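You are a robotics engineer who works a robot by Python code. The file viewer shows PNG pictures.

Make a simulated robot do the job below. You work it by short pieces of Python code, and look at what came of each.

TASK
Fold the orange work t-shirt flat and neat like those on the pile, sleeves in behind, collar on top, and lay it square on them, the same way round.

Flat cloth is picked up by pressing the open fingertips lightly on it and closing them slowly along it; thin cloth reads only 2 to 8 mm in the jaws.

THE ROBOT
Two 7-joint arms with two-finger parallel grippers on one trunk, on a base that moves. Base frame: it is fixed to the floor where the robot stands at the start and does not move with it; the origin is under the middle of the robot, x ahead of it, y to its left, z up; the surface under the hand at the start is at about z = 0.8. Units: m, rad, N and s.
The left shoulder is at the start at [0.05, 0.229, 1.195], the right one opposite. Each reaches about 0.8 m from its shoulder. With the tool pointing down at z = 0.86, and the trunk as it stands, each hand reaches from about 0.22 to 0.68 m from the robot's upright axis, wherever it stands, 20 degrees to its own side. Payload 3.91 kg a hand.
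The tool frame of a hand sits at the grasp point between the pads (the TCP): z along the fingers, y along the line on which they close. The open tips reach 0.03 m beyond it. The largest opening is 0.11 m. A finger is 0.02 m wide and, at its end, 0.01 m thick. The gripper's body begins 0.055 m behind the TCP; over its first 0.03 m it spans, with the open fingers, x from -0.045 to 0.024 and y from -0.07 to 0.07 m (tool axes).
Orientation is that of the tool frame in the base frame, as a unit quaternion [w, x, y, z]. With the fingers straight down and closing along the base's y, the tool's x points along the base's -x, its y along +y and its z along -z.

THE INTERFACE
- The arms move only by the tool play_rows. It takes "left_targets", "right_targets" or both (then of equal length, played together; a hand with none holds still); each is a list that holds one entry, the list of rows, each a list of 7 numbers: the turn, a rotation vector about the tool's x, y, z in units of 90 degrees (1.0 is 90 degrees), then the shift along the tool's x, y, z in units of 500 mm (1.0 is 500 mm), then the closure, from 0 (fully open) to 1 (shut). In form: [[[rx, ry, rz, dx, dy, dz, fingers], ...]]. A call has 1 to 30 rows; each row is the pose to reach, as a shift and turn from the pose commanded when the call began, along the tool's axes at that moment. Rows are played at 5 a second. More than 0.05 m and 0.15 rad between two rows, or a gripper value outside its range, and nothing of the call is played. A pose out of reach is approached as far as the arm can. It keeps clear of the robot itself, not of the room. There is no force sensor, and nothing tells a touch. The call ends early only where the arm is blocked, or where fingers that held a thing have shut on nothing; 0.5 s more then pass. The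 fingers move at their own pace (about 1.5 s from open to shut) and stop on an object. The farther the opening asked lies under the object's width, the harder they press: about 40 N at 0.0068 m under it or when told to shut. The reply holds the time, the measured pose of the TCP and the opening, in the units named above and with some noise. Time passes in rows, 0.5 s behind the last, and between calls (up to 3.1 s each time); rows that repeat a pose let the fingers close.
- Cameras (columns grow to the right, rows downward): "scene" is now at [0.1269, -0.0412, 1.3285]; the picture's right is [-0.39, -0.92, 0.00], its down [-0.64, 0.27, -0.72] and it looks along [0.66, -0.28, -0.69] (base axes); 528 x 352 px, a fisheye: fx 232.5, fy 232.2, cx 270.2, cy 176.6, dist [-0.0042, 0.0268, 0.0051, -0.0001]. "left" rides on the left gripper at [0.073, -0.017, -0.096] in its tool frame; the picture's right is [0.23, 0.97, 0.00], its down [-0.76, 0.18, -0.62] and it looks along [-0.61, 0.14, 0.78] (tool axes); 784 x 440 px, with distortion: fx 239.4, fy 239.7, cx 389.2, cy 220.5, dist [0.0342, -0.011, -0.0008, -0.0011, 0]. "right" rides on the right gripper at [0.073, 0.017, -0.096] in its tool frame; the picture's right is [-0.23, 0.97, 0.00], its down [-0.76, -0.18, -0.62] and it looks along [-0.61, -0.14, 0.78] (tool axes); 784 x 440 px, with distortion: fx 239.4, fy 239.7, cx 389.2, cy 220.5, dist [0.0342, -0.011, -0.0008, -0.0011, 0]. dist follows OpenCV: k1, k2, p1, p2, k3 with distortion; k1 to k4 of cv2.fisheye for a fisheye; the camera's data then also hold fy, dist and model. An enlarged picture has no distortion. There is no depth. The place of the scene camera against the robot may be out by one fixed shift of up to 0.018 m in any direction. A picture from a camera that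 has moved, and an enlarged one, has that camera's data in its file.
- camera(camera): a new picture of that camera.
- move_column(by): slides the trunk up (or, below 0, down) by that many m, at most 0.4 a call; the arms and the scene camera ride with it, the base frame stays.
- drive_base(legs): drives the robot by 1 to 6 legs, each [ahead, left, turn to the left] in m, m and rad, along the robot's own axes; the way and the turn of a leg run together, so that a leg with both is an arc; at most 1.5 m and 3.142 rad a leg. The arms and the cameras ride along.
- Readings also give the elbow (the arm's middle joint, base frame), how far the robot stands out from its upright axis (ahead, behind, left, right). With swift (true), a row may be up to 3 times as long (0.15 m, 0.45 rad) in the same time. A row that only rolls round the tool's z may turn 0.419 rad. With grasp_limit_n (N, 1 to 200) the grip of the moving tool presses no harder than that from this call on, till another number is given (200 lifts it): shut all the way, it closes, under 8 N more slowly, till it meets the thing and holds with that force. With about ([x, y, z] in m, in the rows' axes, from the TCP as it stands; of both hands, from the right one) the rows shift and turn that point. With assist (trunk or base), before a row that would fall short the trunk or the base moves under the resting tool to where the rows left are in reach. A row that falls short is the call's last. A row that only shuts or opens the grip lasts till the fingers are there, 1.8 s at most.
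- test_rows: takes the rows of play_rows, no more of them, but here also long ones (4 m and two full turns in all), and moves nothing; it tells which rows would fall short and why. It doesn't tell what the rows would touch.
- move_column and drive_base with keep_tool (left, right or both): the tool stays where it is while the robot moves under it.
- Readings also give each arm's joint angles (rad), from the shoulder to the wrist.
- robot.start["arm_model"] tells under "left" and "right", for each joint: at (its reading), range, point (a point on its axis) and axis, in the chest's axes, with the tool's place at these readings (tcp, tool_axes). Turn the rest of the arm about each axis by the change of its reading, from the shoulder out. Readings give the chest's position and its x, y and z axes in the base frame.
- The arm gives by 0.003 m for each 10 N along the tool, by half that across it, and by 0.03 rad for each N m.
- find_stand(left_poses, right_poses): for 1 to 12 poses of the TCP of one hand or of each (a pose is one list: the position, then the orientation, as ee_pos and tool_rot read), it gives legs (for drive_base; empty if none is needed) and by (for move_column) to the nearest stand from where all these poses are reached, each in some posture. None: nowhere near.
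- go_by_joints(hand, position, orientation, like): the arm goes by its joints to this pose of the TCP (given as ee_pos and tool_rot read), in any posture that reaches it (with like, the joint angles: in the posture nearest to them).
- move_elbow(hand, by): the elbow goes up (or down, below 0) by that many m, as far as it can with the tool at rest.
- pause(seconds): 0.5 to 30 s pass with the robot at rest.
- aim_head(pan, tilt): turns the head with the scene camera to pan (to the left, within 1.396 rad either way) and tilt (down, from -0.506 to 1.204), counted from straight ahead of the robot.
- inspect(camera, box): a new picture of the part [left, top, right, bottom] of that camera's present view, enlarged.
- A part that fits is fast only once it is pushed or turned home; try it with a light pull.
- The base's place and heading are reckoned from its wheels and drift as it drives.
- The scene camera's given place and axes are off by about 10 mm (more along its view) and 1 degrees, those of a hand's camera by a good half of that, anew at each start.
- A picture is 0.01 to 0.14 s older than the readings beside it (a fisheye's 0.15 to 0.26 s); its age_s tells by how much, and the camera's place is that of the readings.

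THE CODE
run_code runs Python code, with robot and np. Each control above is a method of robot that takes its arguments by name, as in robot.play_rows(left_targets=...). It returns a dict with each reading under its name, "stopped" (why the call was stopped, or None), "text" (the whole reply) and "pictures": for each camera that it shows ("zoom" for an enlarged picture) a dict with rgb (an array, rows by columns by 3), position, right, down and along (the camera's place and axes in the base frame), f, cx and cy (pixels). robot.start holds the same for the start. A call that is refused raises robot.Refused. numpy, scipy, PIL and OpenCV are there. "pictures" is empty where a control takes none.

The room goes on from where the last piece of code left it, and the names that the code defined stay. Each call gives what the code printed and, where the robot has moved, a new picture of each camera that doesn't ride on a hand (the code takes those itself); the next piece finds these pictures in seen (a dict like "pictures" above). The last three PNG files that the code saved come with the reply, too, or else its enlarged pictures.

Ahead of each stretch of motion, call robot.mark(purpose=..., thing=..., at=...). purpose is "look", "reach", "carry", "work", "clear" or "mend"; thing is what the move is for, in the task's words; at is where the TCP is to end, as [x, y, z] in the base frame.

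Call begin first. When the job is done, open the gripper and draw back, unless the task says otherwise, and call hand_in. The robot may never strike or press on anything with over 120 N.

Request:
begin()

```text
The code runs in /workdir/runs/start0.
clock: 0.0
left_ee_pos: [0.352, -0.0434, 1.1161]
left_tool_rot: [0.002, -0.001, 1.0, -0.002]
left_width: 0.11
left_joint angles: [1.803, 0.148, -1.447, 1.754, -1.318, 1.677, -1.506]
left_elbow: [0.3508, 0.255, 1.2681]
right_ee_pos: [0.3286, -0.4215, 1.1279]
right_tool_rot: [0.004, 0.002, 1.0, -0.001]
right_width: 0.11
right_joint angles: [2.759, 1.541, -2.356, 2.016, -1.367, 1.916, -2.641]
right_elbow: [0.0718, -0.538, 1.2112]
trunk travel left (down, up): [-0.415, 0.088]
robot x, y, heading: [0.0017, -0.0007, -0.001]
stands out: [0.41, 0.3, 0.3, 0.6]
chest position: [-0.0001, 0.0001, 1.1948]
chest axes: [[1.0, 0.0, 0.0], [0.0, 1.0, 0.0], [0.0, 0.0, 1.0]]
head pan, tilt: [-0.4, 0.768]
at 0 s; pictures: scene
```

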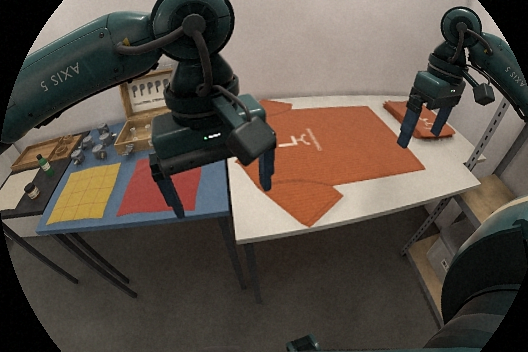

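```python
from PIL import Image
import cv2, json
print(robot.start.keys())
print(robot.start['arm_model'])
def save(p,name,scale=1):
    im=Image.fromarray(p['rgb'])
    if scale!=1: im=im.resize((int(im.width*scale),int(im.height*scale)),Image.LANCZOS)
    im.save(name)
def info(p): return {k:(np.round(v,4).tolist() if not isinstance(v,str) else v) for k,v in p.items() if k!='rgb'}
L=robot.camera(camera='left')['pictures']['left']; R=robot.camera(camera='right')['pictures']['right']; S=robot.camera(camera='scene')['pictures']['scene']
for p in (L,R,S): print(info(p))
save(L,'l.png',1.5);save(R,'r.png',1.5);save(S,'s.png',2.5)
```

```text
dict_keys(['stopped', 'text', 'clock', 'left_ee_pos', 'left_tool_rot', 'left_width', 'left_joint angles', 'left_elbow', 'right_ee_pos', 'right_tool_rot', 'right_width', 'right_joint angles', 'right_elbow', 'trunk travel left (down, up)', 'robot x, y, heading', 'stands out', 'chest position', 'chest axes', 'head pan, tilt', 'pictures', 'arm_model'])
{'left': {'at': [1.80345, 0.1487, -1.44775, 1.75406, -1.31807, 1.67761, -1.50587], 'range': [[-1.15192, 2.96706], [-0.40143, 2.56563], [-2.56563, 2.56563], [0.03491, 2.51327], [-2.86234, 2.86234], [-2.00713, 2.00713], [-3.00197, 3.00197]], 'point': [[0.05, 0.1646, 0.0], [0.05, 0.229, 0.0], [0.1395, 0.2428, 0.0212], [0.3506, 0.2553, 0.0737], [0.364, 0.1594, 0.0893], [0.3512, -0.043, 0.1116], [0.3514, -0.0431, 0.0566]], 'axis': [[0.0, -1.0, 0.0], [-0.2305, 0.0, 0.9731], [-0.9623, -0.1481, -0.228], [0.2465, -0.1214, -0.9615], [0.0625, 0.992, -0.1092], [0.998, -0.0625, 0.0037], [-0.0035, 0.0029, 1.0]], 'slides': [False, False, False, False, False, False, False], 'tcp': [0.3519, -0.0435, -0.0784], 'tool_axes': [[-1.0, -0.0025, -0.0035], [-0.0025, 1.0, -0.0029], [0.0035, -0.0029, -1.0]]}, 'right':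 {'at': [2.76006, 1.5406, -2.35567, 2.0162, -1.36712, 1.91585, -2.64103], 'range': [[-1.15192, 2.96706], [-0.40143, 2.56563], [-2.56563, 2.56563], [0.03491, 2.51327], [-2.86234, 2.86234], [-2.00713, 2.00713], [-3.00197, 3.00197]], 'point': [[0.05, -0.1646, 0.0], [0.05, -0.229, 0.0], [0.051, -0.322, 0.0026], [0.0719, -0.5384, 0.0165], [0.1592, -0.5131, 0.0533], [0.3274, -0.4213, 0.1232], [0.3277, -0.4214, 0.0682]], 'axis': [[0.0, -1.0, 0.0], [0.9281, 0.0, -0.3723], [0.0112, -0.9995, 0.0279], [-0.3936, 0.0213, 0.919], [0.8247, 0.4499, 0.3428], [-0.4774, 0.8787, -0.0047], [0.0065, -0.0018, -1.0]], 'slides': [False, False, False, False, False, False, False], 'tcp': [0.3286, -0.4217, -0.0668], 'tool_axes': [[-1.0, 0.0029, -0.0065], [0.0029, 1.0, -0.0018], [0.0065, -0.0018, -1.0]]}}
{'position': [0.279, -0.0606, 1.2116], 'right': [-0.2296, 0.9733, -0.0042], 'down': [0.7584, 0.1816, 0.626], 'along': [0.6101, 0.1406, -0.7798], 'f': 239.4, 'cx': 389.2, 'cy': 220.5, 'fy': 239.7, 'dist': [0.0342, -0.011, -0.0008, -0.0011, 0.0], 'model': 'radial', 'age_s': 0.131}
{'position': [0.2555, -0.4046, 1.2239], 'right': [0.23, 0.9732, -0.0004], 'down': [0.7564, -0.1785, 0.6292], 'along': [0.6123, -0.145, -0.7772], 'f': 239.4, 'cx': 389.2, 'cy': 220.5, 'fy': 239.7, 'dist': [0.0342, -0.011, -0.0008, -0.0011, 0.0], 'model': 'radial', 'age_s': 0.131}
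{'position': [0.1269, -0.0412, 1.3285], 'right': [-0.3892, -0.9212, 0.0], 'down': [-0.6396, 0.2702, -0.7197], 'along': [0.663, -0.2801, -0.6943], 'f': 232.5, 'cx': 270.2, 'cy': 176.6, 'fy': 232.2, 'dist': [-0.0042, 0.0268, 0.0051, -0.0001], 'model': 'fisheye', 'age_s': 0.163}
at 0 s; pictures: l.png, r.png, s.png
```

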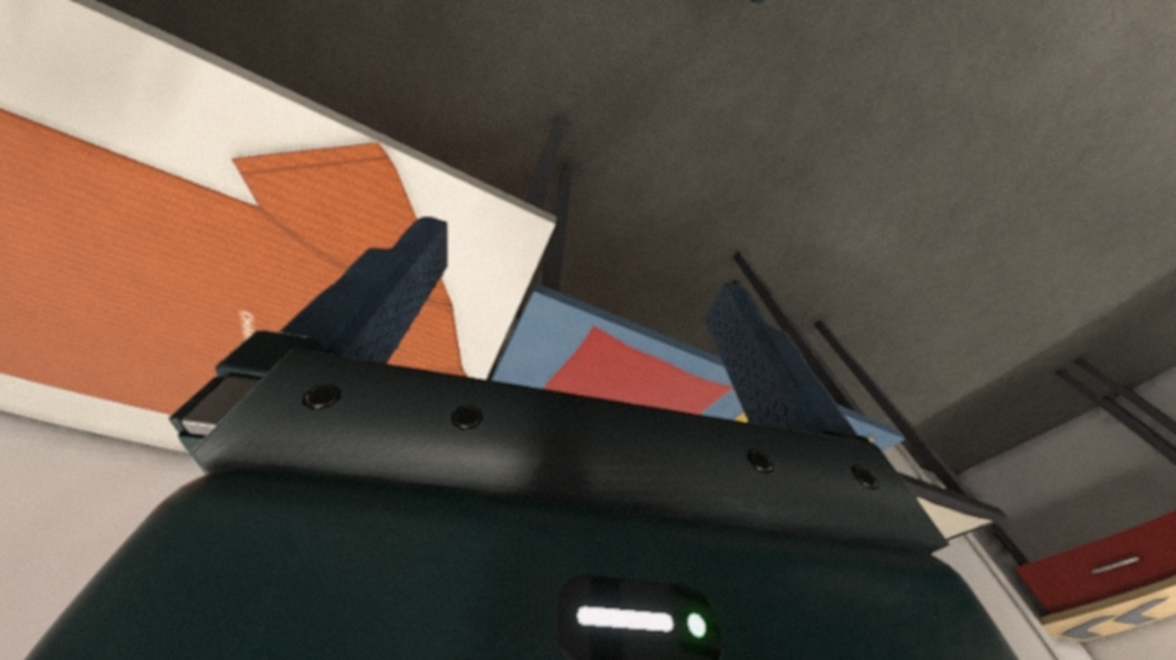

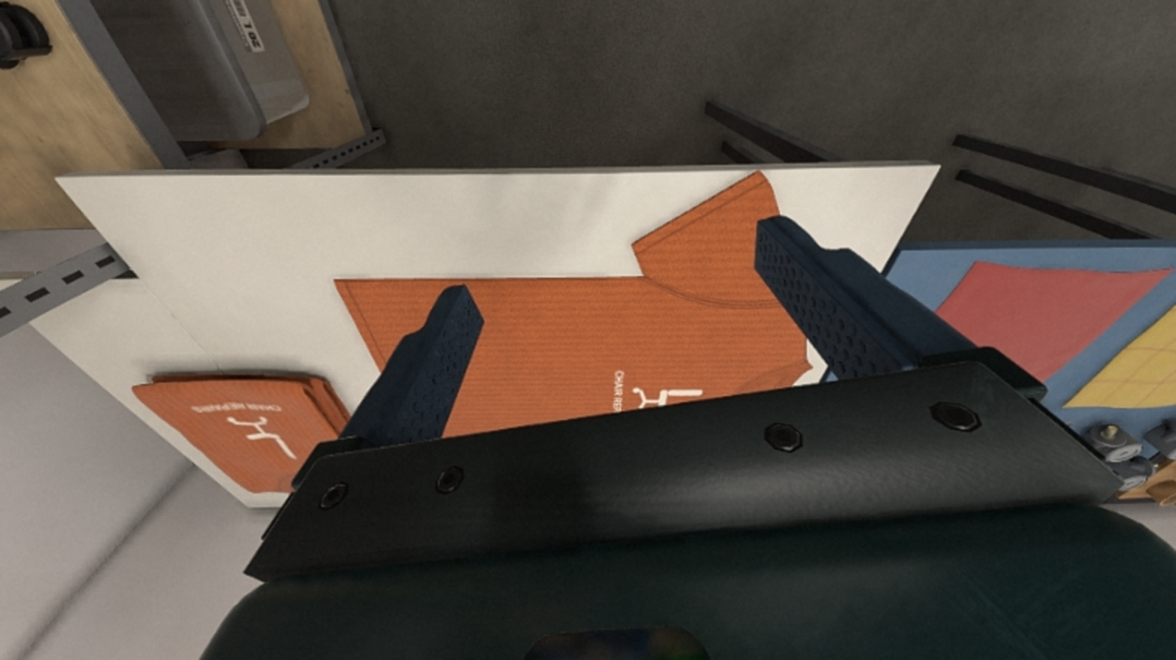

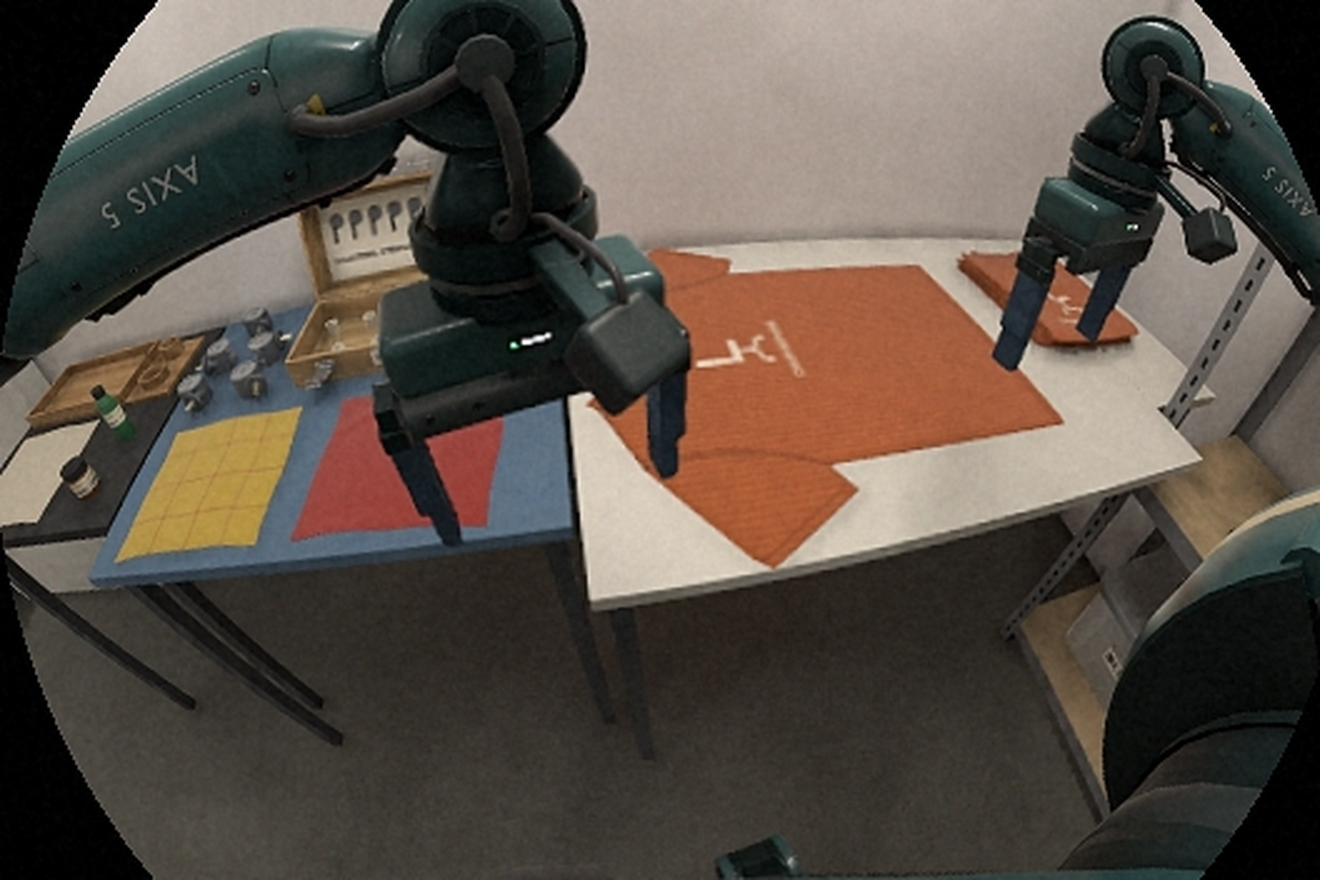

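```python
from scipy.spatial.transform import Rotation as Rot
def proj(p,P):
    P=np.asarray(P,float); sh=P.shape[:-1]; P=P.reshape(-1,3)-np.array(p['position'])
    x=P@np.array(p['right']); y=P@np.array(p['down']); z=P@np.array(p['along'])
    m=p.get('model'); fy=p.get('fy',p['f'])
    if m=='fisheye':
        r=np.hypot(x,y); th=np.arctan2(r,z); k=p['dist']
        td=th*(1+k[0]*th**2+k[1]*th**4+k[2]*th**6+k[3]*th**8)
        u=p['f']*td*x/np.maximum(r,1e-9)+p['cx']; v=fy*td*y/np.maximum(r,1e-9)+p['cy']
        bad=th>1.5
    else:
        a=x/z;b=y/z; r2=a*a+b*b
        if m=='radial':
            k1,k2,p1,p2,k3=p['dist']; c=1+k1*r2+k2*r2**2+k3*r2**3
            a,b=a*c+2*p1*a*b+p2*(r2+2*a*a), b*c+p1*(r2+2*b*b)+2*p2*a*b
        u=p['f']*a+p['cx']; v=fy*b+p['cy']; bad=(z<=0.01)|(r2>4.5)
    u[bad]=-1e4; v[bad]=-1e4
    return np.stack([u,v],-1).reshape(*sh,2)
def ray(p,uv):
    uv=np.asarray(uv,float).reshape(-1,1,2); m=p.get('model'); fy=p.get('fy',p['f'])
    K=np.array([[p['f'],0,p['cx']],[0,fy,p['cy']],[0,0,1]])
    if m=='fisheye': n=cv2.fisheye.undistortPoints(uv,K,np.array(p['dist'],float))
    elif m=='radial': n=cv2.undistortPointsIter(uv,K,np.array(p['dist'],float),None,None,(3,100,1e-9))
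    else: n=cv2.undistortPoints(uv,K,None)
    n=n.reshape(-1,2)
    d=n[:,:1]*np.array(p['right'])+n[:,1:]*np.array(p['down'])+np.array(p['along'])
    return d/np.linalg.norm(d,axis=1,keepdims=True)
def hit(p,uv,z=0.8):
    d=ray(p,uv); o=np.array(p['position']); t=(z-o[2])/d[:,2]
    return o+d*t[:,None]
def ortho(p,name,x0=0.1,x1=1.3,y0=-1.4,y1=0.2,z=0.8,res=0.00125,grid=0.1):
    ys=np.arange(y1,y0,-res); xs=np.arange(x1,x0,-res)
    Y,X=np.meshgrid(ys,xs); uv=proj(p,np.stack([X,Y,np.full_like(X,z)],-1)).astype(np.float32)
    im=cv2.remap(p['rgb'],uv[...,0],uv[...,1],cv2.INTER_CUBIC).copy()
    if grid:
        ov=im.copy()
        for x in np.arange(np.ceil(x0/grid)*grid,x1,grid):
            r=int(round((x1-x)/res)); cv2.line(ov,(0,r),(im.shape[1],r),(0,255,255),1); cv2.putText(im,'%.2f'%x,(2,r-2),0,0.4,(0,255,0),1);cv2.putText(ov,'%.2f'%x,(2,r-2),0,0.4,(0,255,0),1)
        for y in np.arange(np.ceil(y0/grid)*grid,y1,grid):
            c=int(round((y1-y)/res)); cv2.line(ov,(c,0),(c,im.shape[0]),(0,255,255),1); cv2.putText(im,'%.2f'%y,(c+2,12),0,0.4,(0,255,0),1);cv2.putText(ov,'%.2f'%y,(c+2,12),0,0.4,(0,255,0),1)
        im=cv2.addWeighted(im,0.7,ov,0.3,0)
    if name: Image.fromarray(im).save(name)
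    return im
ortho(S,'os.png');ortho(R,'or.png');ortho(L,'ol.png');
```

```text
at 0 s; pictures: os.png, or.png, ol.png
```

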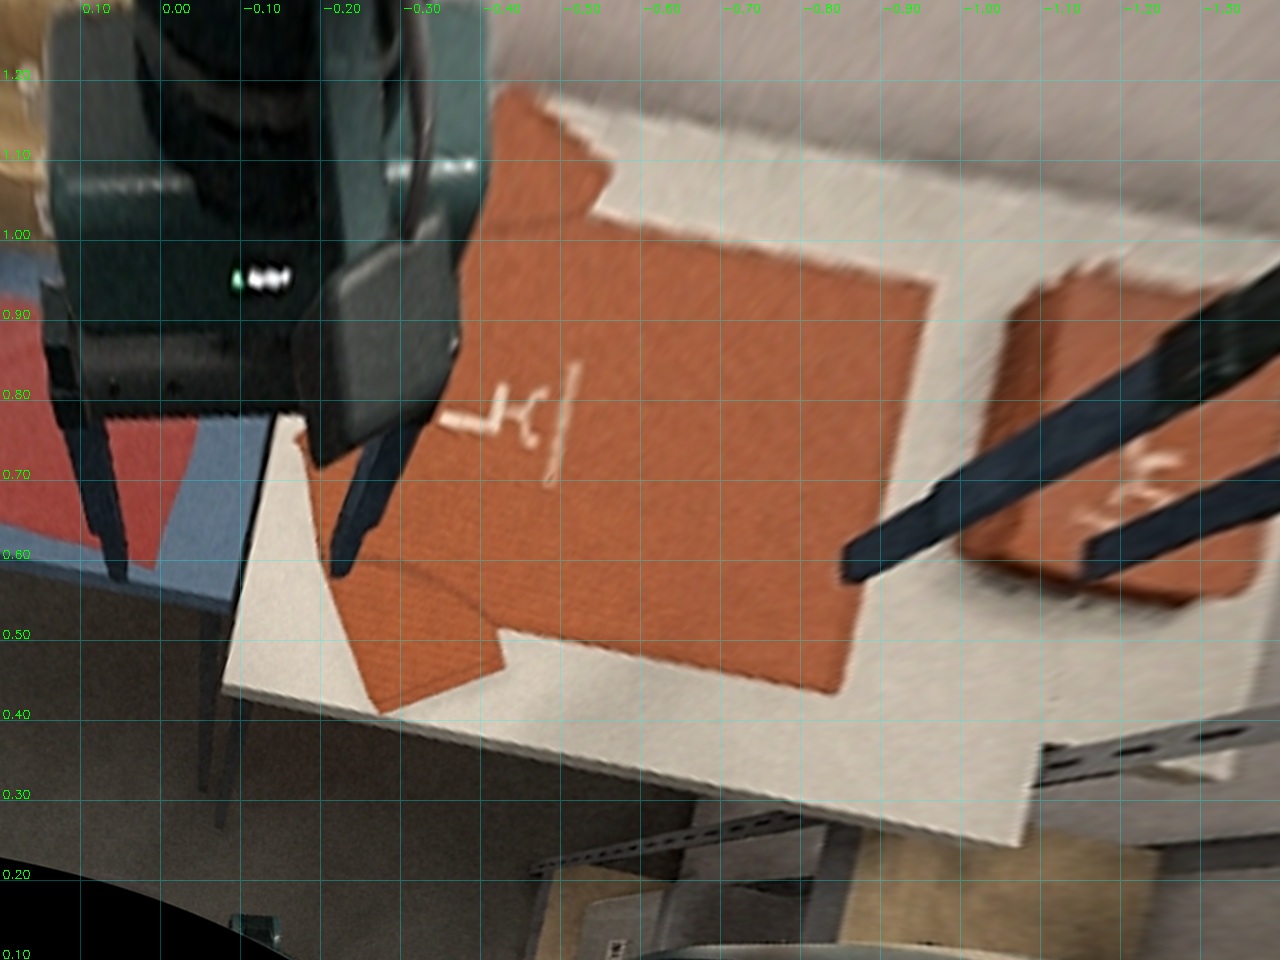

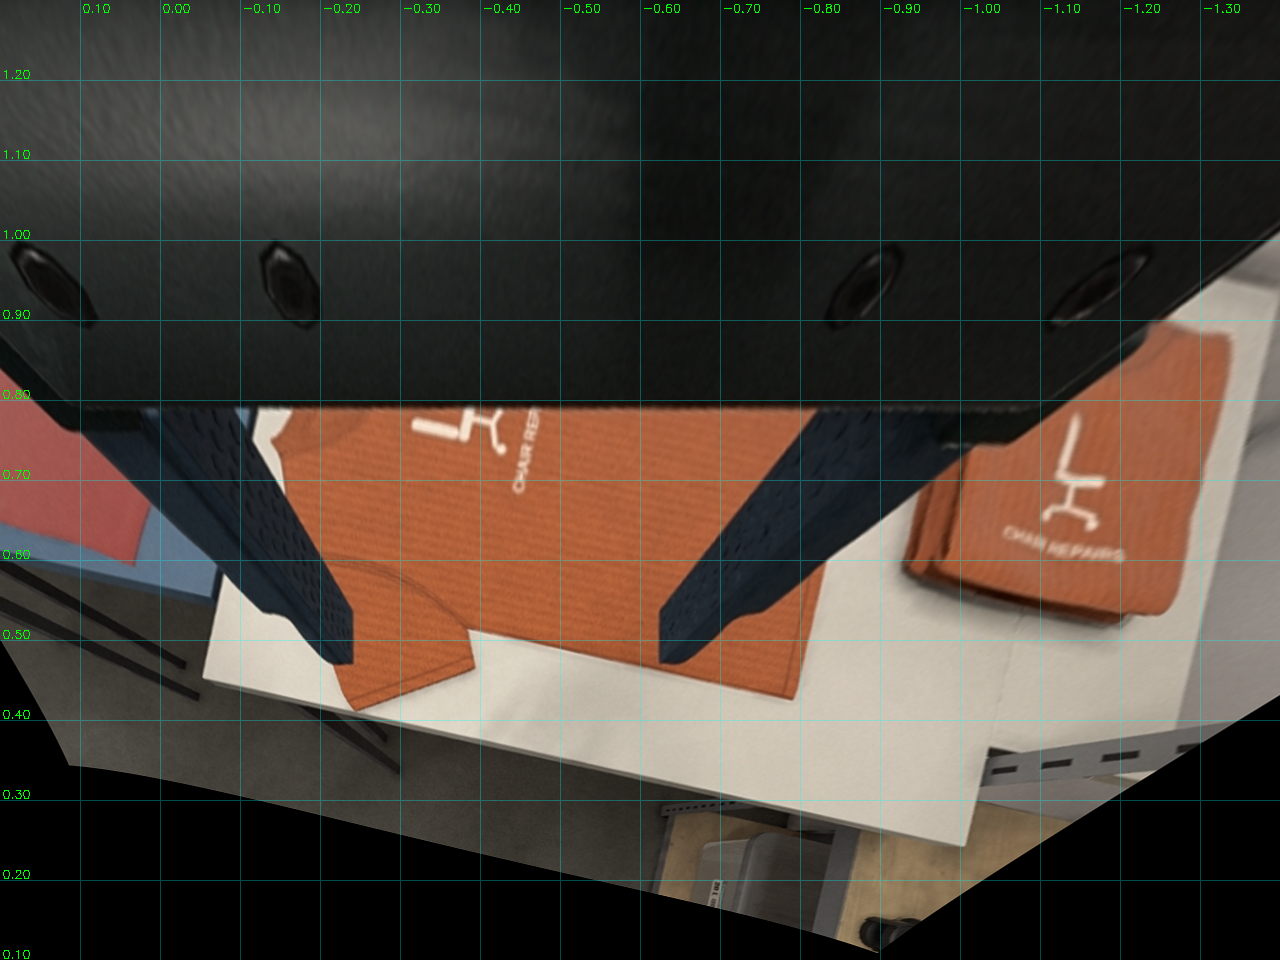

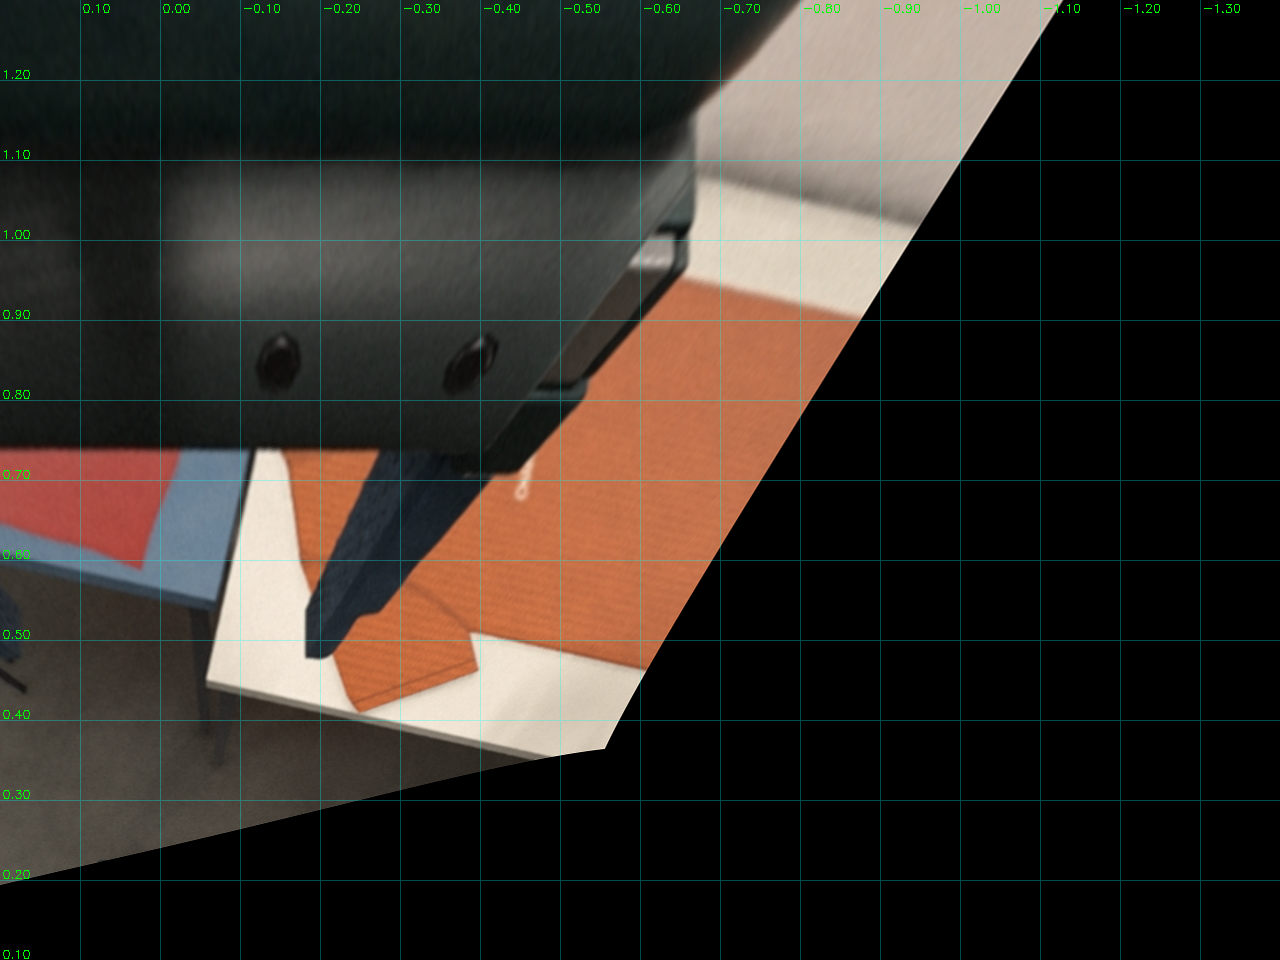

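```python
a=robot.inspect(camera='right',box=[70,220,260,350])['pictures']['zoom']; save(a,'a.png'); print(info(a),a['rgb'].shape)
b=robot.inspect(camera='right',box=[390,100,600,290])['pictures']['zoom']; save(b,'b.png')
c=robot.inspect(camera='scene',box=[370,85,480,160])['pictures']['zoom']; save(c,'c.png')
Zp,Zc,Zs=a,b,c
```

```text
{'position': [0.2555, -0.4046, 1.2239], 'right': [0.23, 0.9732, -0.0004], 'down': [0.7564, -0.1785, 0.6292], 'along': [0.6123, -0.145, -0.7772], 'f': 830.7, 'cx': 1150.8, 'cy': 1.3, 'age_s': 0.131} (443, 784, 3)
at 0 s; pictures: a.png, b.png, c.png
```

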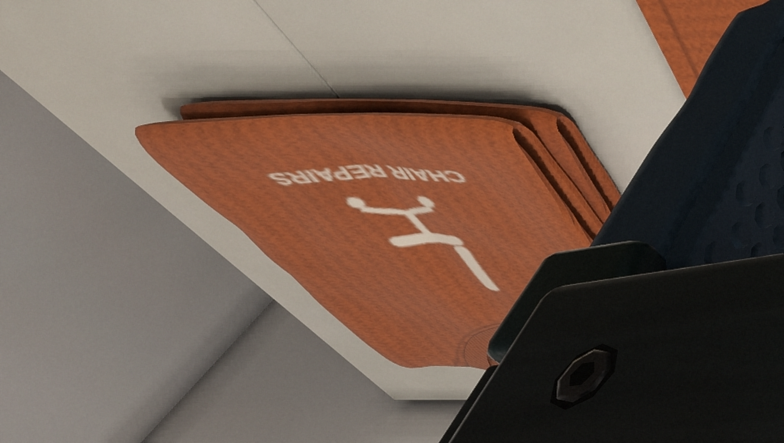

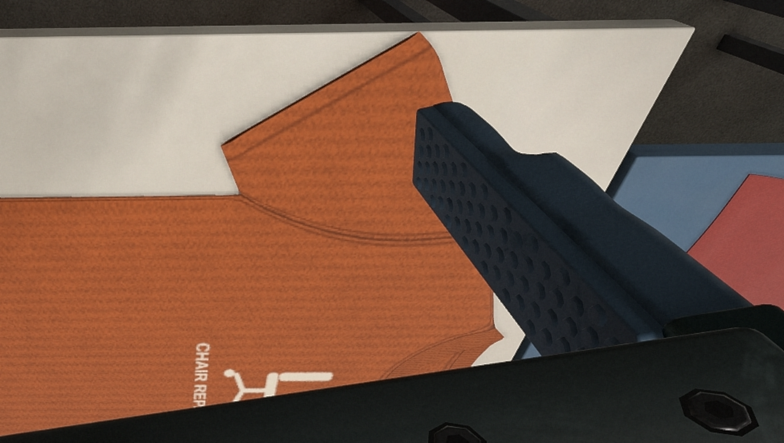

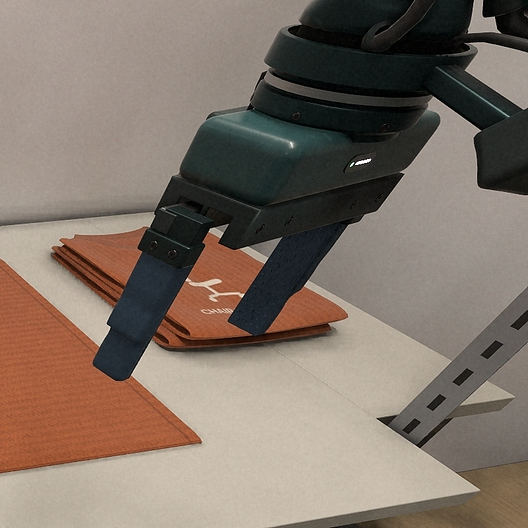

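```python
def zoom(cam,box): return robot.inspect(camera=cam,box=[int(v) for v in box])['pictures']['zoom']
a=zoom('scene',[220,80,480,250]); save(a,'a.png',1.6); print(a['rgb'].shape)
b=zoom('right',[20,90,640,350]); save(b,'b.png',1.6); print(b['rgb'].shape)
c=zoom('scene',[200,90,330,200]); save(c,'c.png',1.6)
```

```text
(528, 528, 3)
(443, 784, 3)
at 0 s; pictures: a.png, b.png, c.png
```

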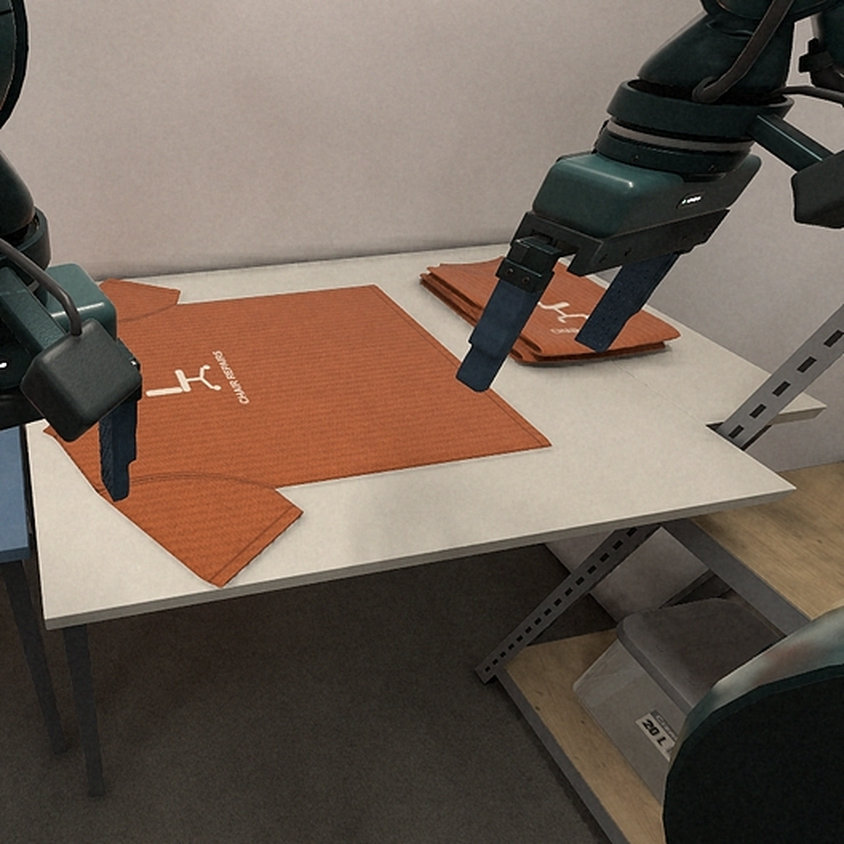

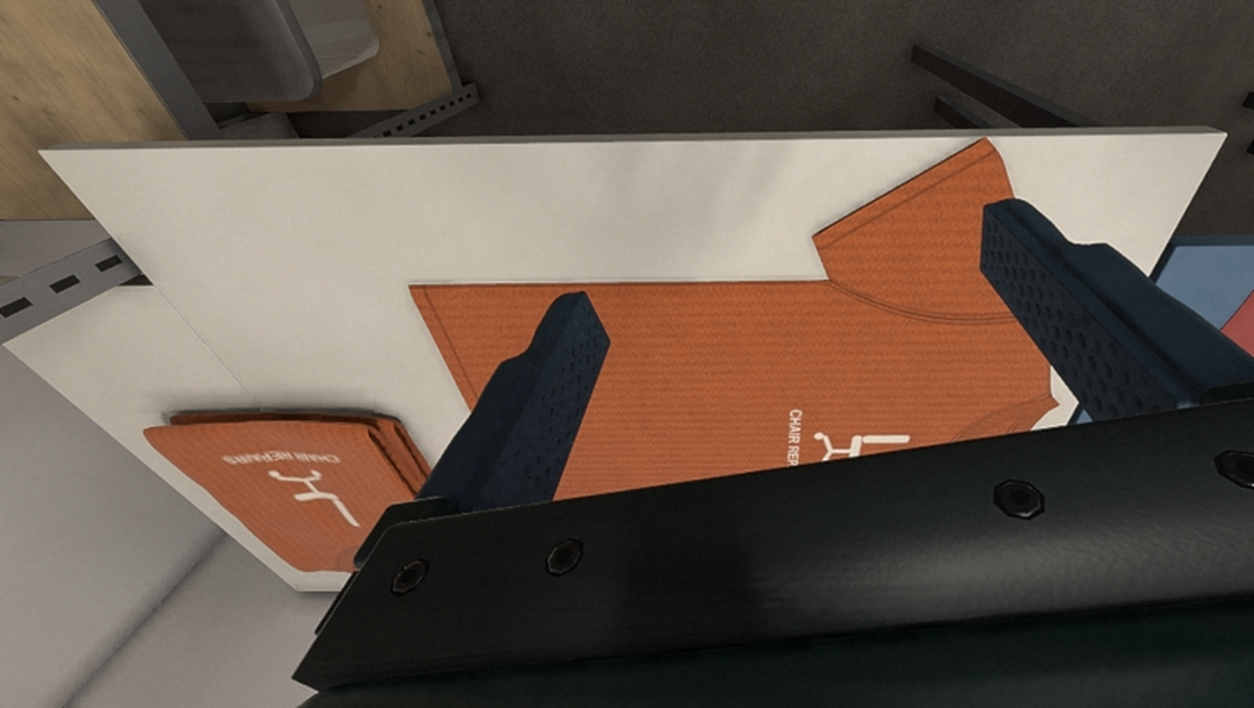

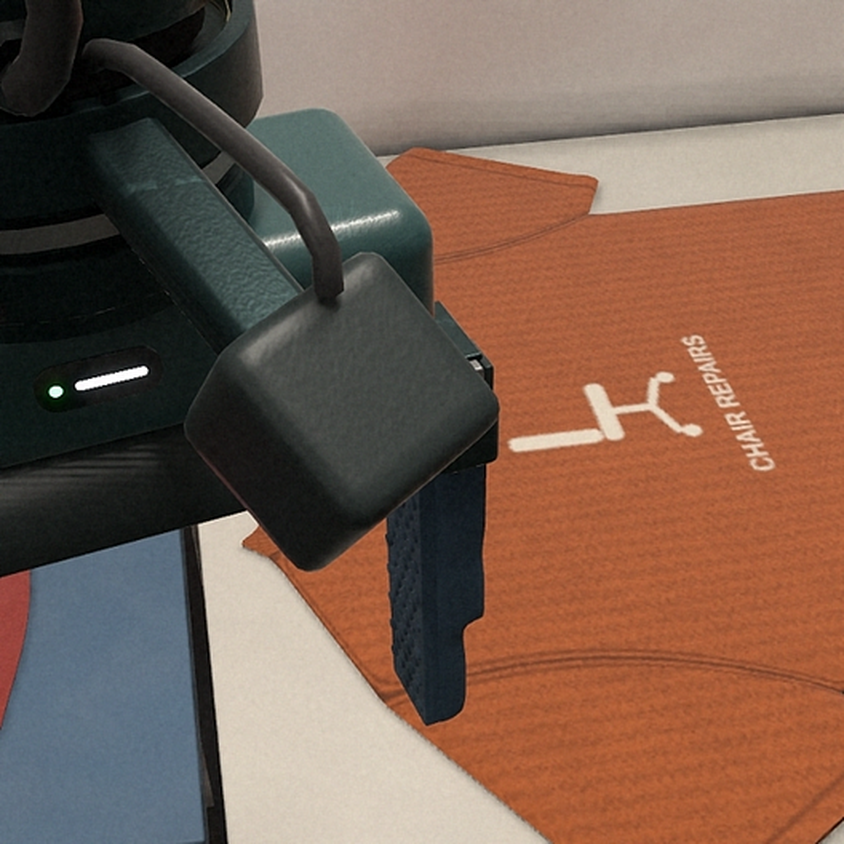

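```python
np.set_printoptions(precision=3,suppress=True,linewidth=150)
ZR,ZS=b,a
pts=dict(tabFL=(1226,133),tabFR=(39,151),extFR=(1,345),extFL=(153,287),extBR=(297,590),hemN=(410,286),pitN=(829,281),slvA=(813,237),slvB=(986,138),neckN=(1059,403))
W={k:hit(ZR,np.array(v)/1.6)[0] for k,v in pts.items()}
d=W['tabFL']-W['tabFR']; TH=np.arctan2(-d[0],d[1]); print('heading',TH)
O=W['tabFL'].copy(); O[2]=0
RT=Rot.from_euler('z',TH).as_matrix()
def toT(P): return (np.asarray(P)-O)@RT
def frT(P): return np.asarray(P)@RT.T+O
for k,v in W.items(): print(k,v,toT(v))
print('robot',toT([0,0,0]))
for k,v in dict(pileNR=(145,431),pileNL=(370,428),pileFR=(300,571)).items():
    for z in (0.82,0.83,0.84): print(k,z,toT(hit(ZR,np.array(v)/1.6,z)[0]))
for k,v in dict(botNR=(168,418),botNL=(400,418)).items(): print(k,toT(hit(ZR,np.array(v)/1.6,0.81)[0]))
print('shelf foot',toT(hit(ZR,np.array([478,95])/1.6,0.0)[0]), toT(hit(ZS,np.array([485,682])/1.6,0.0)[0]))
print('shelf low edge',toT(hit(ZS,np.array([[505,668],[625,840]])/1.6,0.1)))
print('leg',toT(hit(ZS,np.array([[95,797],[60,752]])/1.6,0.0)))
sp=dict(tabFL=(46,618),tabFR=(796,489),extFR=(824,405),extFL=(706,424),hemN=(552,446),hemF=(376,285),slvA=(303,513),slvB=(222,586),slvFA=(180,291),pitF=(177,304),pitN=(277,489),neckN=(44,431))
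for k,v in sp.items(): print('S',k,toT(hit(ZS,np.array(v)/1.6)[0]))
for z in (0.1,0.2,0.3,0.4): print('thing',z,hit(S,[303,343],z))
```

```text
heading -0.2175372287661844
tabFL [ 0.453 -0.053  0.8  ] [0.  0.  0.8]
tabFR [ 0.243 -1.004  0.8  ] [ 0.    -0.974  0.8  ]
extFR [ 0.389 -1.269  0.8  ] [ 0.2   -1.201  0.8  ]
extFL [ 0.369 -1.038  0.8  ] [ 0.13 -0.98  0.8 ]
extBR [ 0.932 -1.395  0.8  ] [ 0.757 -1.207  0.8  ]
hemN [ 0.427 -0.789  0.8  ] [ 0.133 -0.724  0.8  ]
pitN [ 0.517 -0.384  0.8  ] [ 0.133 -0.309  0.8  ]
slvA [ 0.467 -0.392  0.8  ] [ 0.086 -0.328  0.8  ]
slvB [ 0.413 -0.242  0.8  ] [ 0.001 -0.193  0.8  ]
neckN [ 0.747 -0.137  0.8  ] [ 0.305 -0.018  0.8  ]
robot [-0.454 -0.046  0.   ]
pileNR 0.82 [ 0.316 -1.116  0.82 ]
pileNR 0.83 [ 0.306 -1.098  0.83 ]
pileNR 0.84 [ 0.295 -1.08   0.84 ]
pileNL 0.82 [ 0.315 -0.843  0.82 ]
pileNL 0.83 [ 0.304 -0.831  0.83 ]
pileNL 0.84 [ 0.294 -0.82   0.84 ]
pileFR 0.82 [ 0.651 -1.125  0.82 ]
pileFR 0.83 [ 0.632 -1.107  0.83 ]
pileFR 0.84 [ 0.613 -1.088  0.84 ]
botNR [ 0.305 -1.088  0.81 ]
botNL [ 0.309 -0.809  0.81 ]
shelf foot [ 0.117 -0.991  0.   ] [ 0.106 -1.049  0.   ]
shelf low edge [[ 0.095 -1.043  0.1  ]
 [-0.25  -1.038  0.1  ]]
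leg [[ 0.031 -0.055  0.   ]
 [ 0.135  0.011  0.   ]]
S tabFL [-0.001 -0.029  0.8  ]
S tabFR [ 0.01  -1.036  0.8  ]
S extFR [ 0.153 -1.275  0.8  ]
S extFL [ 0.148 -1.046  0.8  ]
S hemN [ 0.146 -0.777  0.8  ]
S hemF [ 0.671 -0.787  0.8  ]
S slvA [ 0.09  -0.366  0.8  ]
S slvB [ 0.003 -0.23   0.8  ]
S slvFA [ 0.72  -0.366  0.8  ]
S pitF [ 0.666 -0.346  0.8  ]
S pitN [ 0.137 -0.349  0.8  ]
S neckN [ 0.314 -0.05   0.8  ]
thing 0.1 [[ 0.163 -0.23   0.1  ]]
thing 0.2 [[ 0.16  -0.214  0.2  ]]
thing 0.3 [[ 0.157 -0.199  0.3  ]]
thing 0.4 [[ 0.154 -0.184  0.4  ]]
at 0 s; pictures: none, as the robot has not moved
```

```python
robot.mark(purpose='look',thing='room between my base and the table',at=[0.352,-0.043,1.116])
r=robot.aim_head(pan=-0.4,tilt=1.2)
S2=robot.camera(camera='scene')['pictures']['scene']; save(S2,'s.png',2.5); print(info(S2)); print(r['text'])
```

```text
{'position': [0.0918, -0.0264, 1.2903], 'right': [-0.3892, -0.9212, 0.0], 'down': [-0.8586, 0.3627, -0.3622], 'along': [0.3336, -0.1409, -0.9321], 'f': 232.5, 'cx': 270.2, 'cy': 176.6, 'fy': 232.2, 'dist': [-0.0042, 0.0268, 0.0051, -0.0001], 'model': 'fisheye', 'age_s': 0.187}
clock: 1.3
left_ee_pos: [0.352, -0.0434, 1.1161]
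left_tool_rot: [0.002, -0.001, 1.0, -0.002]
left_width: 0.11
left_joint angles: [1.803, 0.148, -1.447, 1.754, -1.318, 1.677, -1.506]
left_elbow: [0.3508, 0.255, 1.2681]
right_ee_pos: [0.3286, -0.4215, 1.1279]
right_tool_rot: [0.004, 0.002, 1.0, -0.001]
right_width: 0.11
right_joint angles: [2.759, 1.541, -2.356, 2.016, -1.367, 1.916, -2.641]
right_elbow: [0.0718, -0.538, 1.2112]
trunk travel left (down, up): [-0.415, 0.088]
robot x, y, heading: [0.0017, -0.0007, -0.001]
stands out: [0.41, 0.3, 0.3, 0.6]
chest position: [-0.0001, 0.0001, 1.1948]
chest axes: [[1.0, 0.0, 0.0], [0.0, 1.0, 0.0], [0.0, 0.0, 1.0]]
head pan, tilt: [-0.4, 1.201]
at 1 s; pictures: scene, s.png
```

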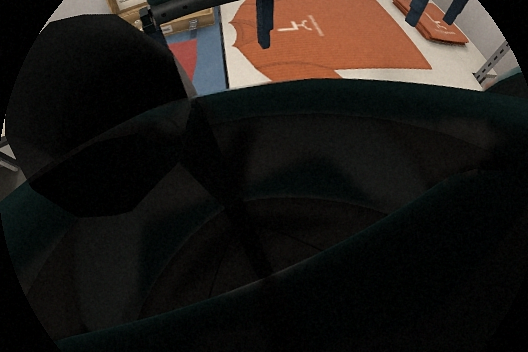

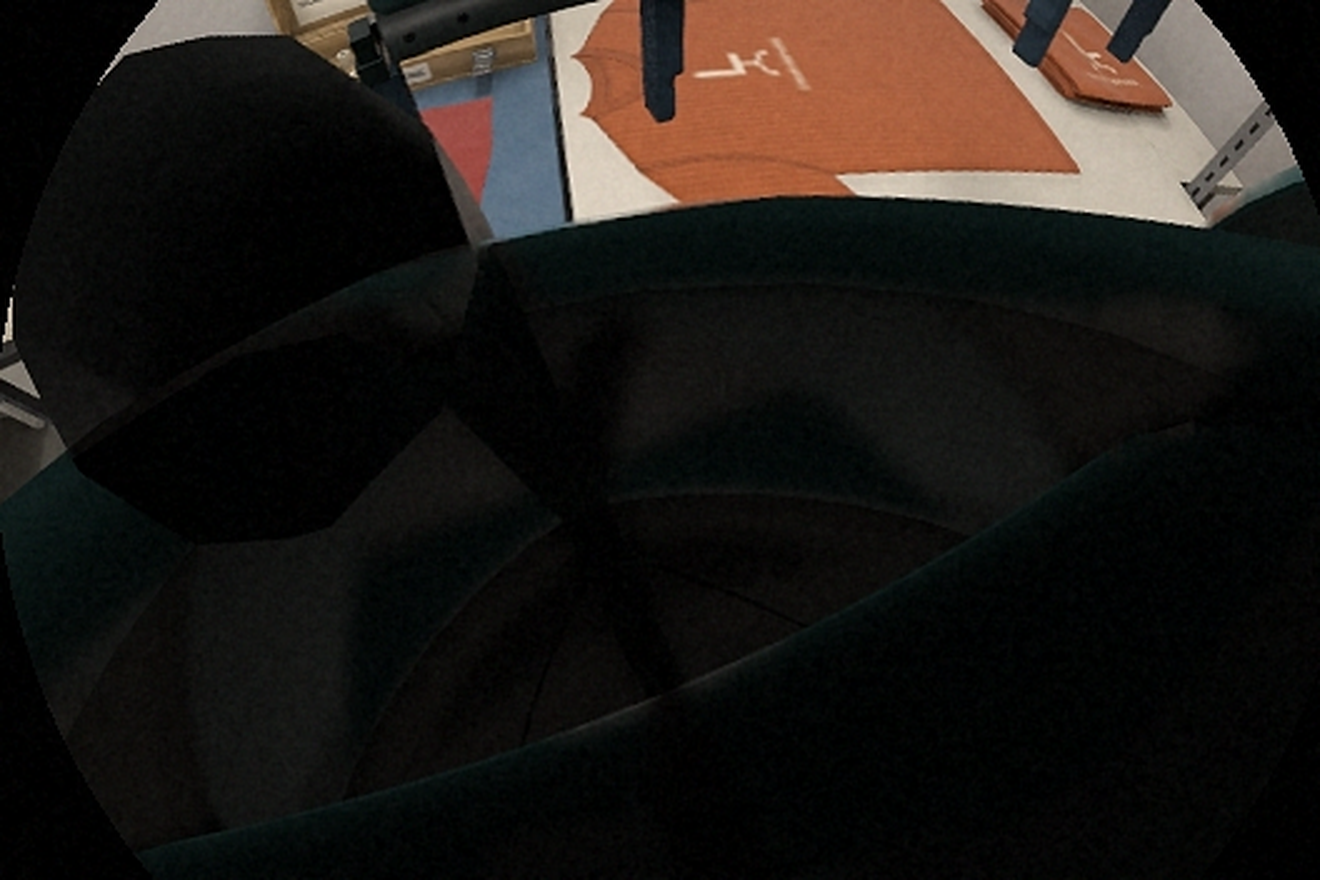

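```python
a=zoom('scene',[215,0,315,90]); save(a,'a.png',1.6)
b=zoom('scene',[385,0,480,60]); save(b,'b.png',1.6)
Zcol,Zpile2=a,b
def orthoT(p,name,x0=-0.1,x1=0.85,y0=-1.3,y1=0.1,z=0.8,res=0.0011,grid=0.1):
    ys=np.arange(y1,y0,-res); xs=np.arange(x1,x0,-res)
    Y,X=np.meshgrid(ys,xs); uv=proj(p,frT(np.stack([X,Y,np.full_like(X,z)],-1))).astype(np.float32)
    im=cv2.remap(p['rgb'],uv[...,0],uv[...,1],cv2.INTER_CUBIC).copy()
    return gridit(im,name,x0,x1,y0,y1,res,grid)
def gridit(im,name,x0,x1,y0,y1,res,grid):
    im=im.copy()
    if grid:
        ov=im.copy()
        for x in np.arange(np.ceil(x0/grid)*grid,x1,grid):
            r=int(round((x1-x)/res)); cv2.line(ov,(0,r),(im.shape[1],r),(0,255,255),1)
            for q in (im,ov): cv2.putText(q,'%.2f'%x,(2,r-2),0,0.4,(0,160,0),1)
        for y in np.arange(np.ceil(y0/grid)*grid,y1,grid):
            c=int(round((y1-y)/res)); cv2.line(ov,(c,0),(c,im.shape[0]),(0,255,255),1)
            for q in (im,ov): cv2.putText(q,'%.2f'%y,(c+2,12),0,0.4,(0,160,0),1)
        im=cv2.addWeighted(im,0.75,ov,0.25,0)
    if name: Image.fromarray(im).save(name)
    return im
orthoT(S2,'os.png');
```

```text
at 1 s; pictures: a.png, b.png, os.png
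```

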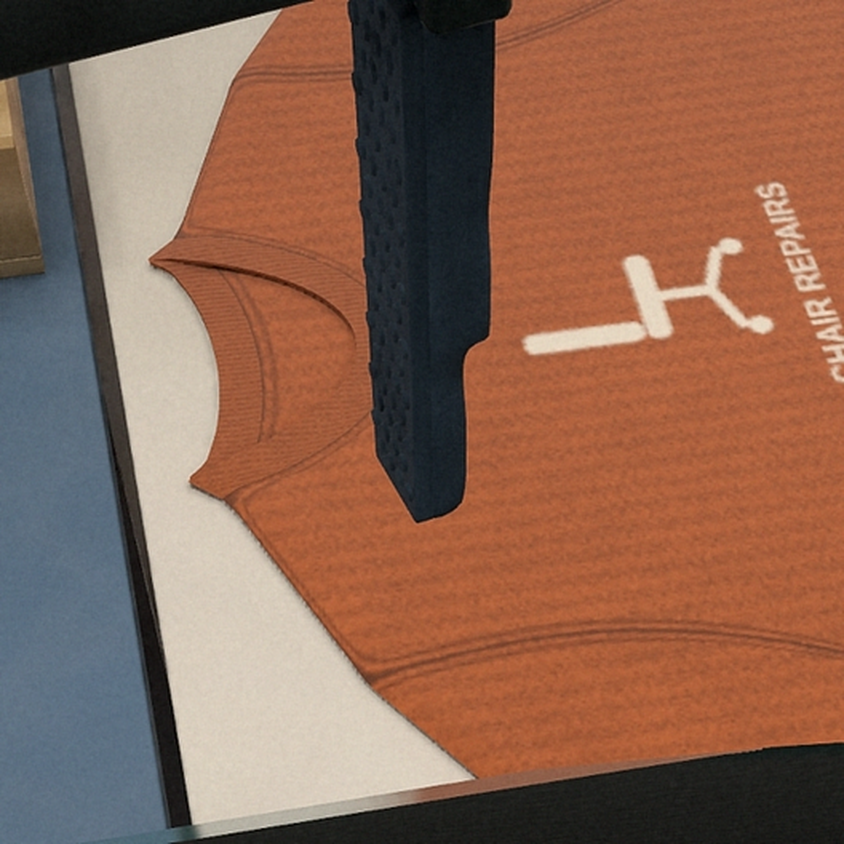

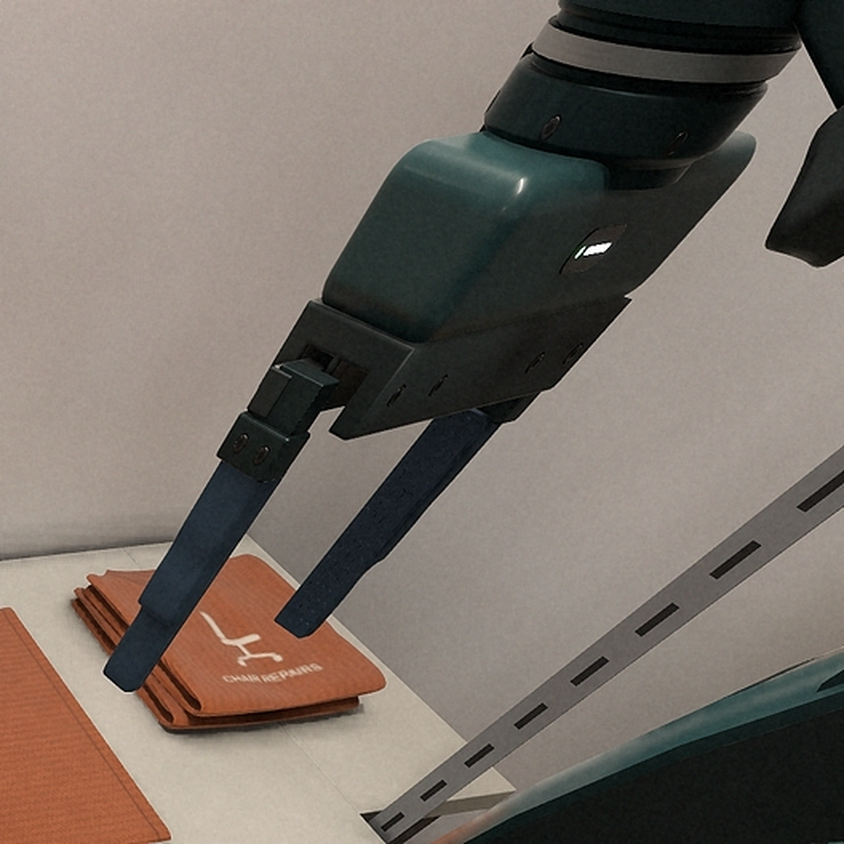

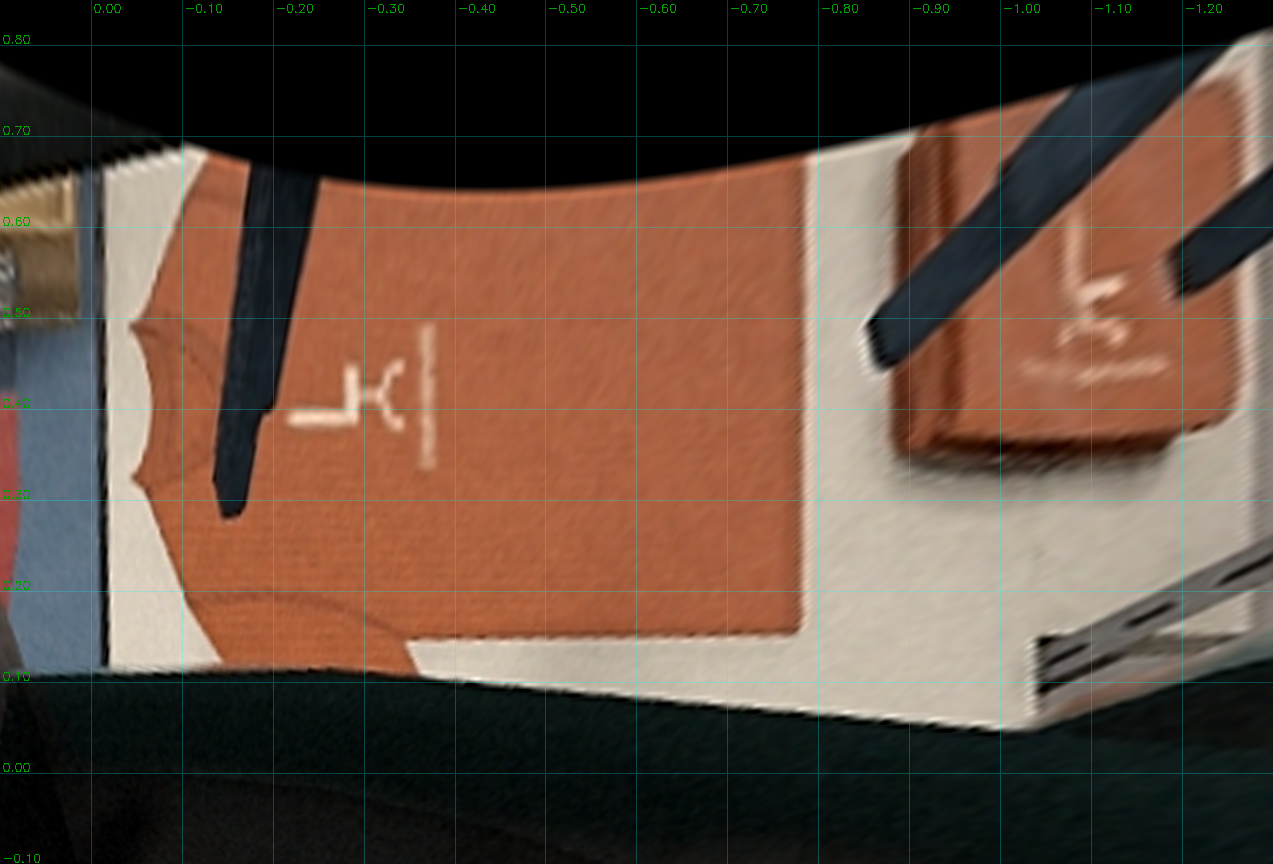

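```python
from scipy.optimize import least_squares
from scipy.spatial.transform import Slerp
AM=robot.start['arm_model']
def fk(h,q):
    m=AM[h]; Rr=np.eye(3); t=np.zeros(3); pts=[]
    for i in range(7):
        ax=np.array(m['axis'][i]); ax=ax/np.linalg.norm(ax); p=np.array(m['point'][i])
        pts.append(Rr@p+t)
        Ri=cv2.Rodrigues(ax*(q[i]-m['at'][i]))[0]
        t=Rr@(p-Ri@p)+t; Rr=Rr@Ri
    return Rr@np.array(m['tcp'])+t, Rr@np.array(m['tool_axes']).T, np.array(pts)
for h in ('left','right'):
    p,Rm,pts=fk(h,np.zeros(7)); print(h,p,'\n',Rm,'\n',pts)
def q2R(q): return Rot.from_quat([q[1],q[2],q[3],q[0]]).as_matrix()
def R2q(Rm): q=Rot.from_matrix(Rm).as_quat(); return [float(q[3]),float(q[0]),float(q[1]),float(q[2])]
last=r
t=robot.test_rows(left_targets=[[[0,0,-1,0,0.3,0.1,0]]]); print(t['text']); print(t.keys())
im=S['rgb'][290:352,230:450].astype(float); Image.fromarray(np.clip(im*3,0,255).astype(np.uint8)).resize((1100,310),Image.LANCZOS).save('a.png')
```

```text
left [ 0.05   0.229 -0.8  ] 
 [[-1. -0. -0.]
 [-0.  1. -0.]
 [ 0. -0. -1.]] 
 [[ 0.05   0.165  0.   ]
 [ 0.05   0.229  0.   ]
 [ 0.05   0.229 -0.093]
 [ 0.07   0.229 -0.31 ]
 [ 0.05   0.229 -0.406]
 [ 0.05   0.229 -0.61 ]
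 [ 0.05   0.229 -0.665]]
right [ 0.05  -0.229 -0.8  ] 
 [[-1.  0.  0.]
 [ 0.  1. -0.]
 [-0. -0. -1.]] 
 [[ 0.05  -0.165  0.   ]
 [ 0.05  -0.229  0.   ]
 [ 0.05  -0.229 -0.093]
 [ 0.07  -0.229 -0.31 ]
 [ 0.05  -0.229 -0.406]
 [ 0.05  -0.229 -0.61 ]
 [ 0.05  -0.229 -0.665]]
every row is in reach
dict_keys(['stopped', 'text', 'every row is in reach', 'pictures'])
at 1 s; pictures: scene, a.png
```

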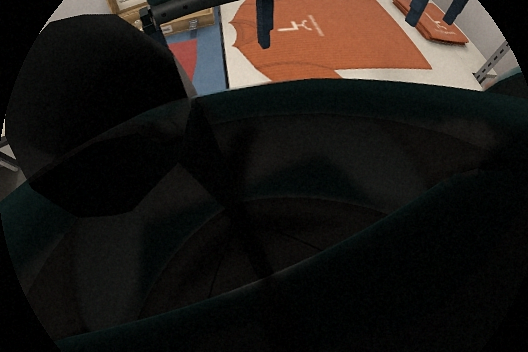

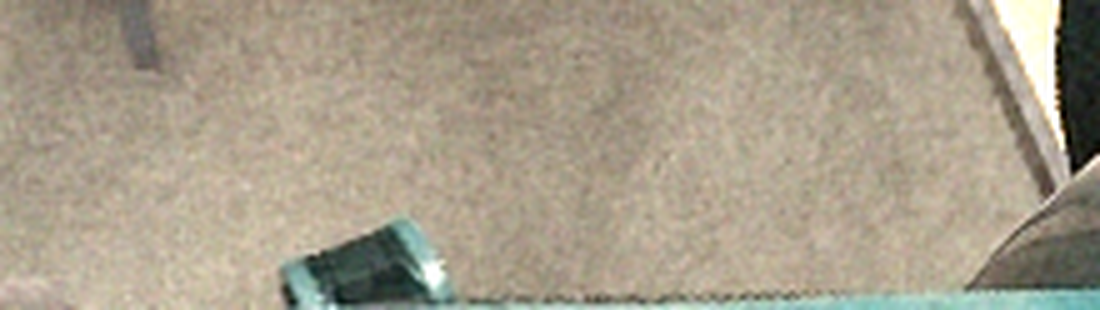

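```python
robot.mark(purpose='look',thing='shelf beside the pile',at=[0.329,-0.42,1.128])
r=robot.aim_head(pan=-0.9,tilt=0.3); last=r
S3=robot.camera(camera='scene')['pictures']['scene']; save(S3,'s.png',2.5); print(info(S3))
```

```text
{'position': [0.1071, -0.0978, 1.3835], 'right': [-0.7826, -0.6225, 0.0], 'down': [-0.1838, 0.2311, -0.9554], 'along': [0.5948, -0.7477, -0.2953], 'f': 232.5, 'cx': 270.2, 'cy': 176.6, 'fy': 232.2, 'dist': [-0.0042, 0.0268, 0.0051, -0.0001], 'model': 'fisheye', 'age_s': 0.188}
at 3 s; pictures: scene, s.png
```

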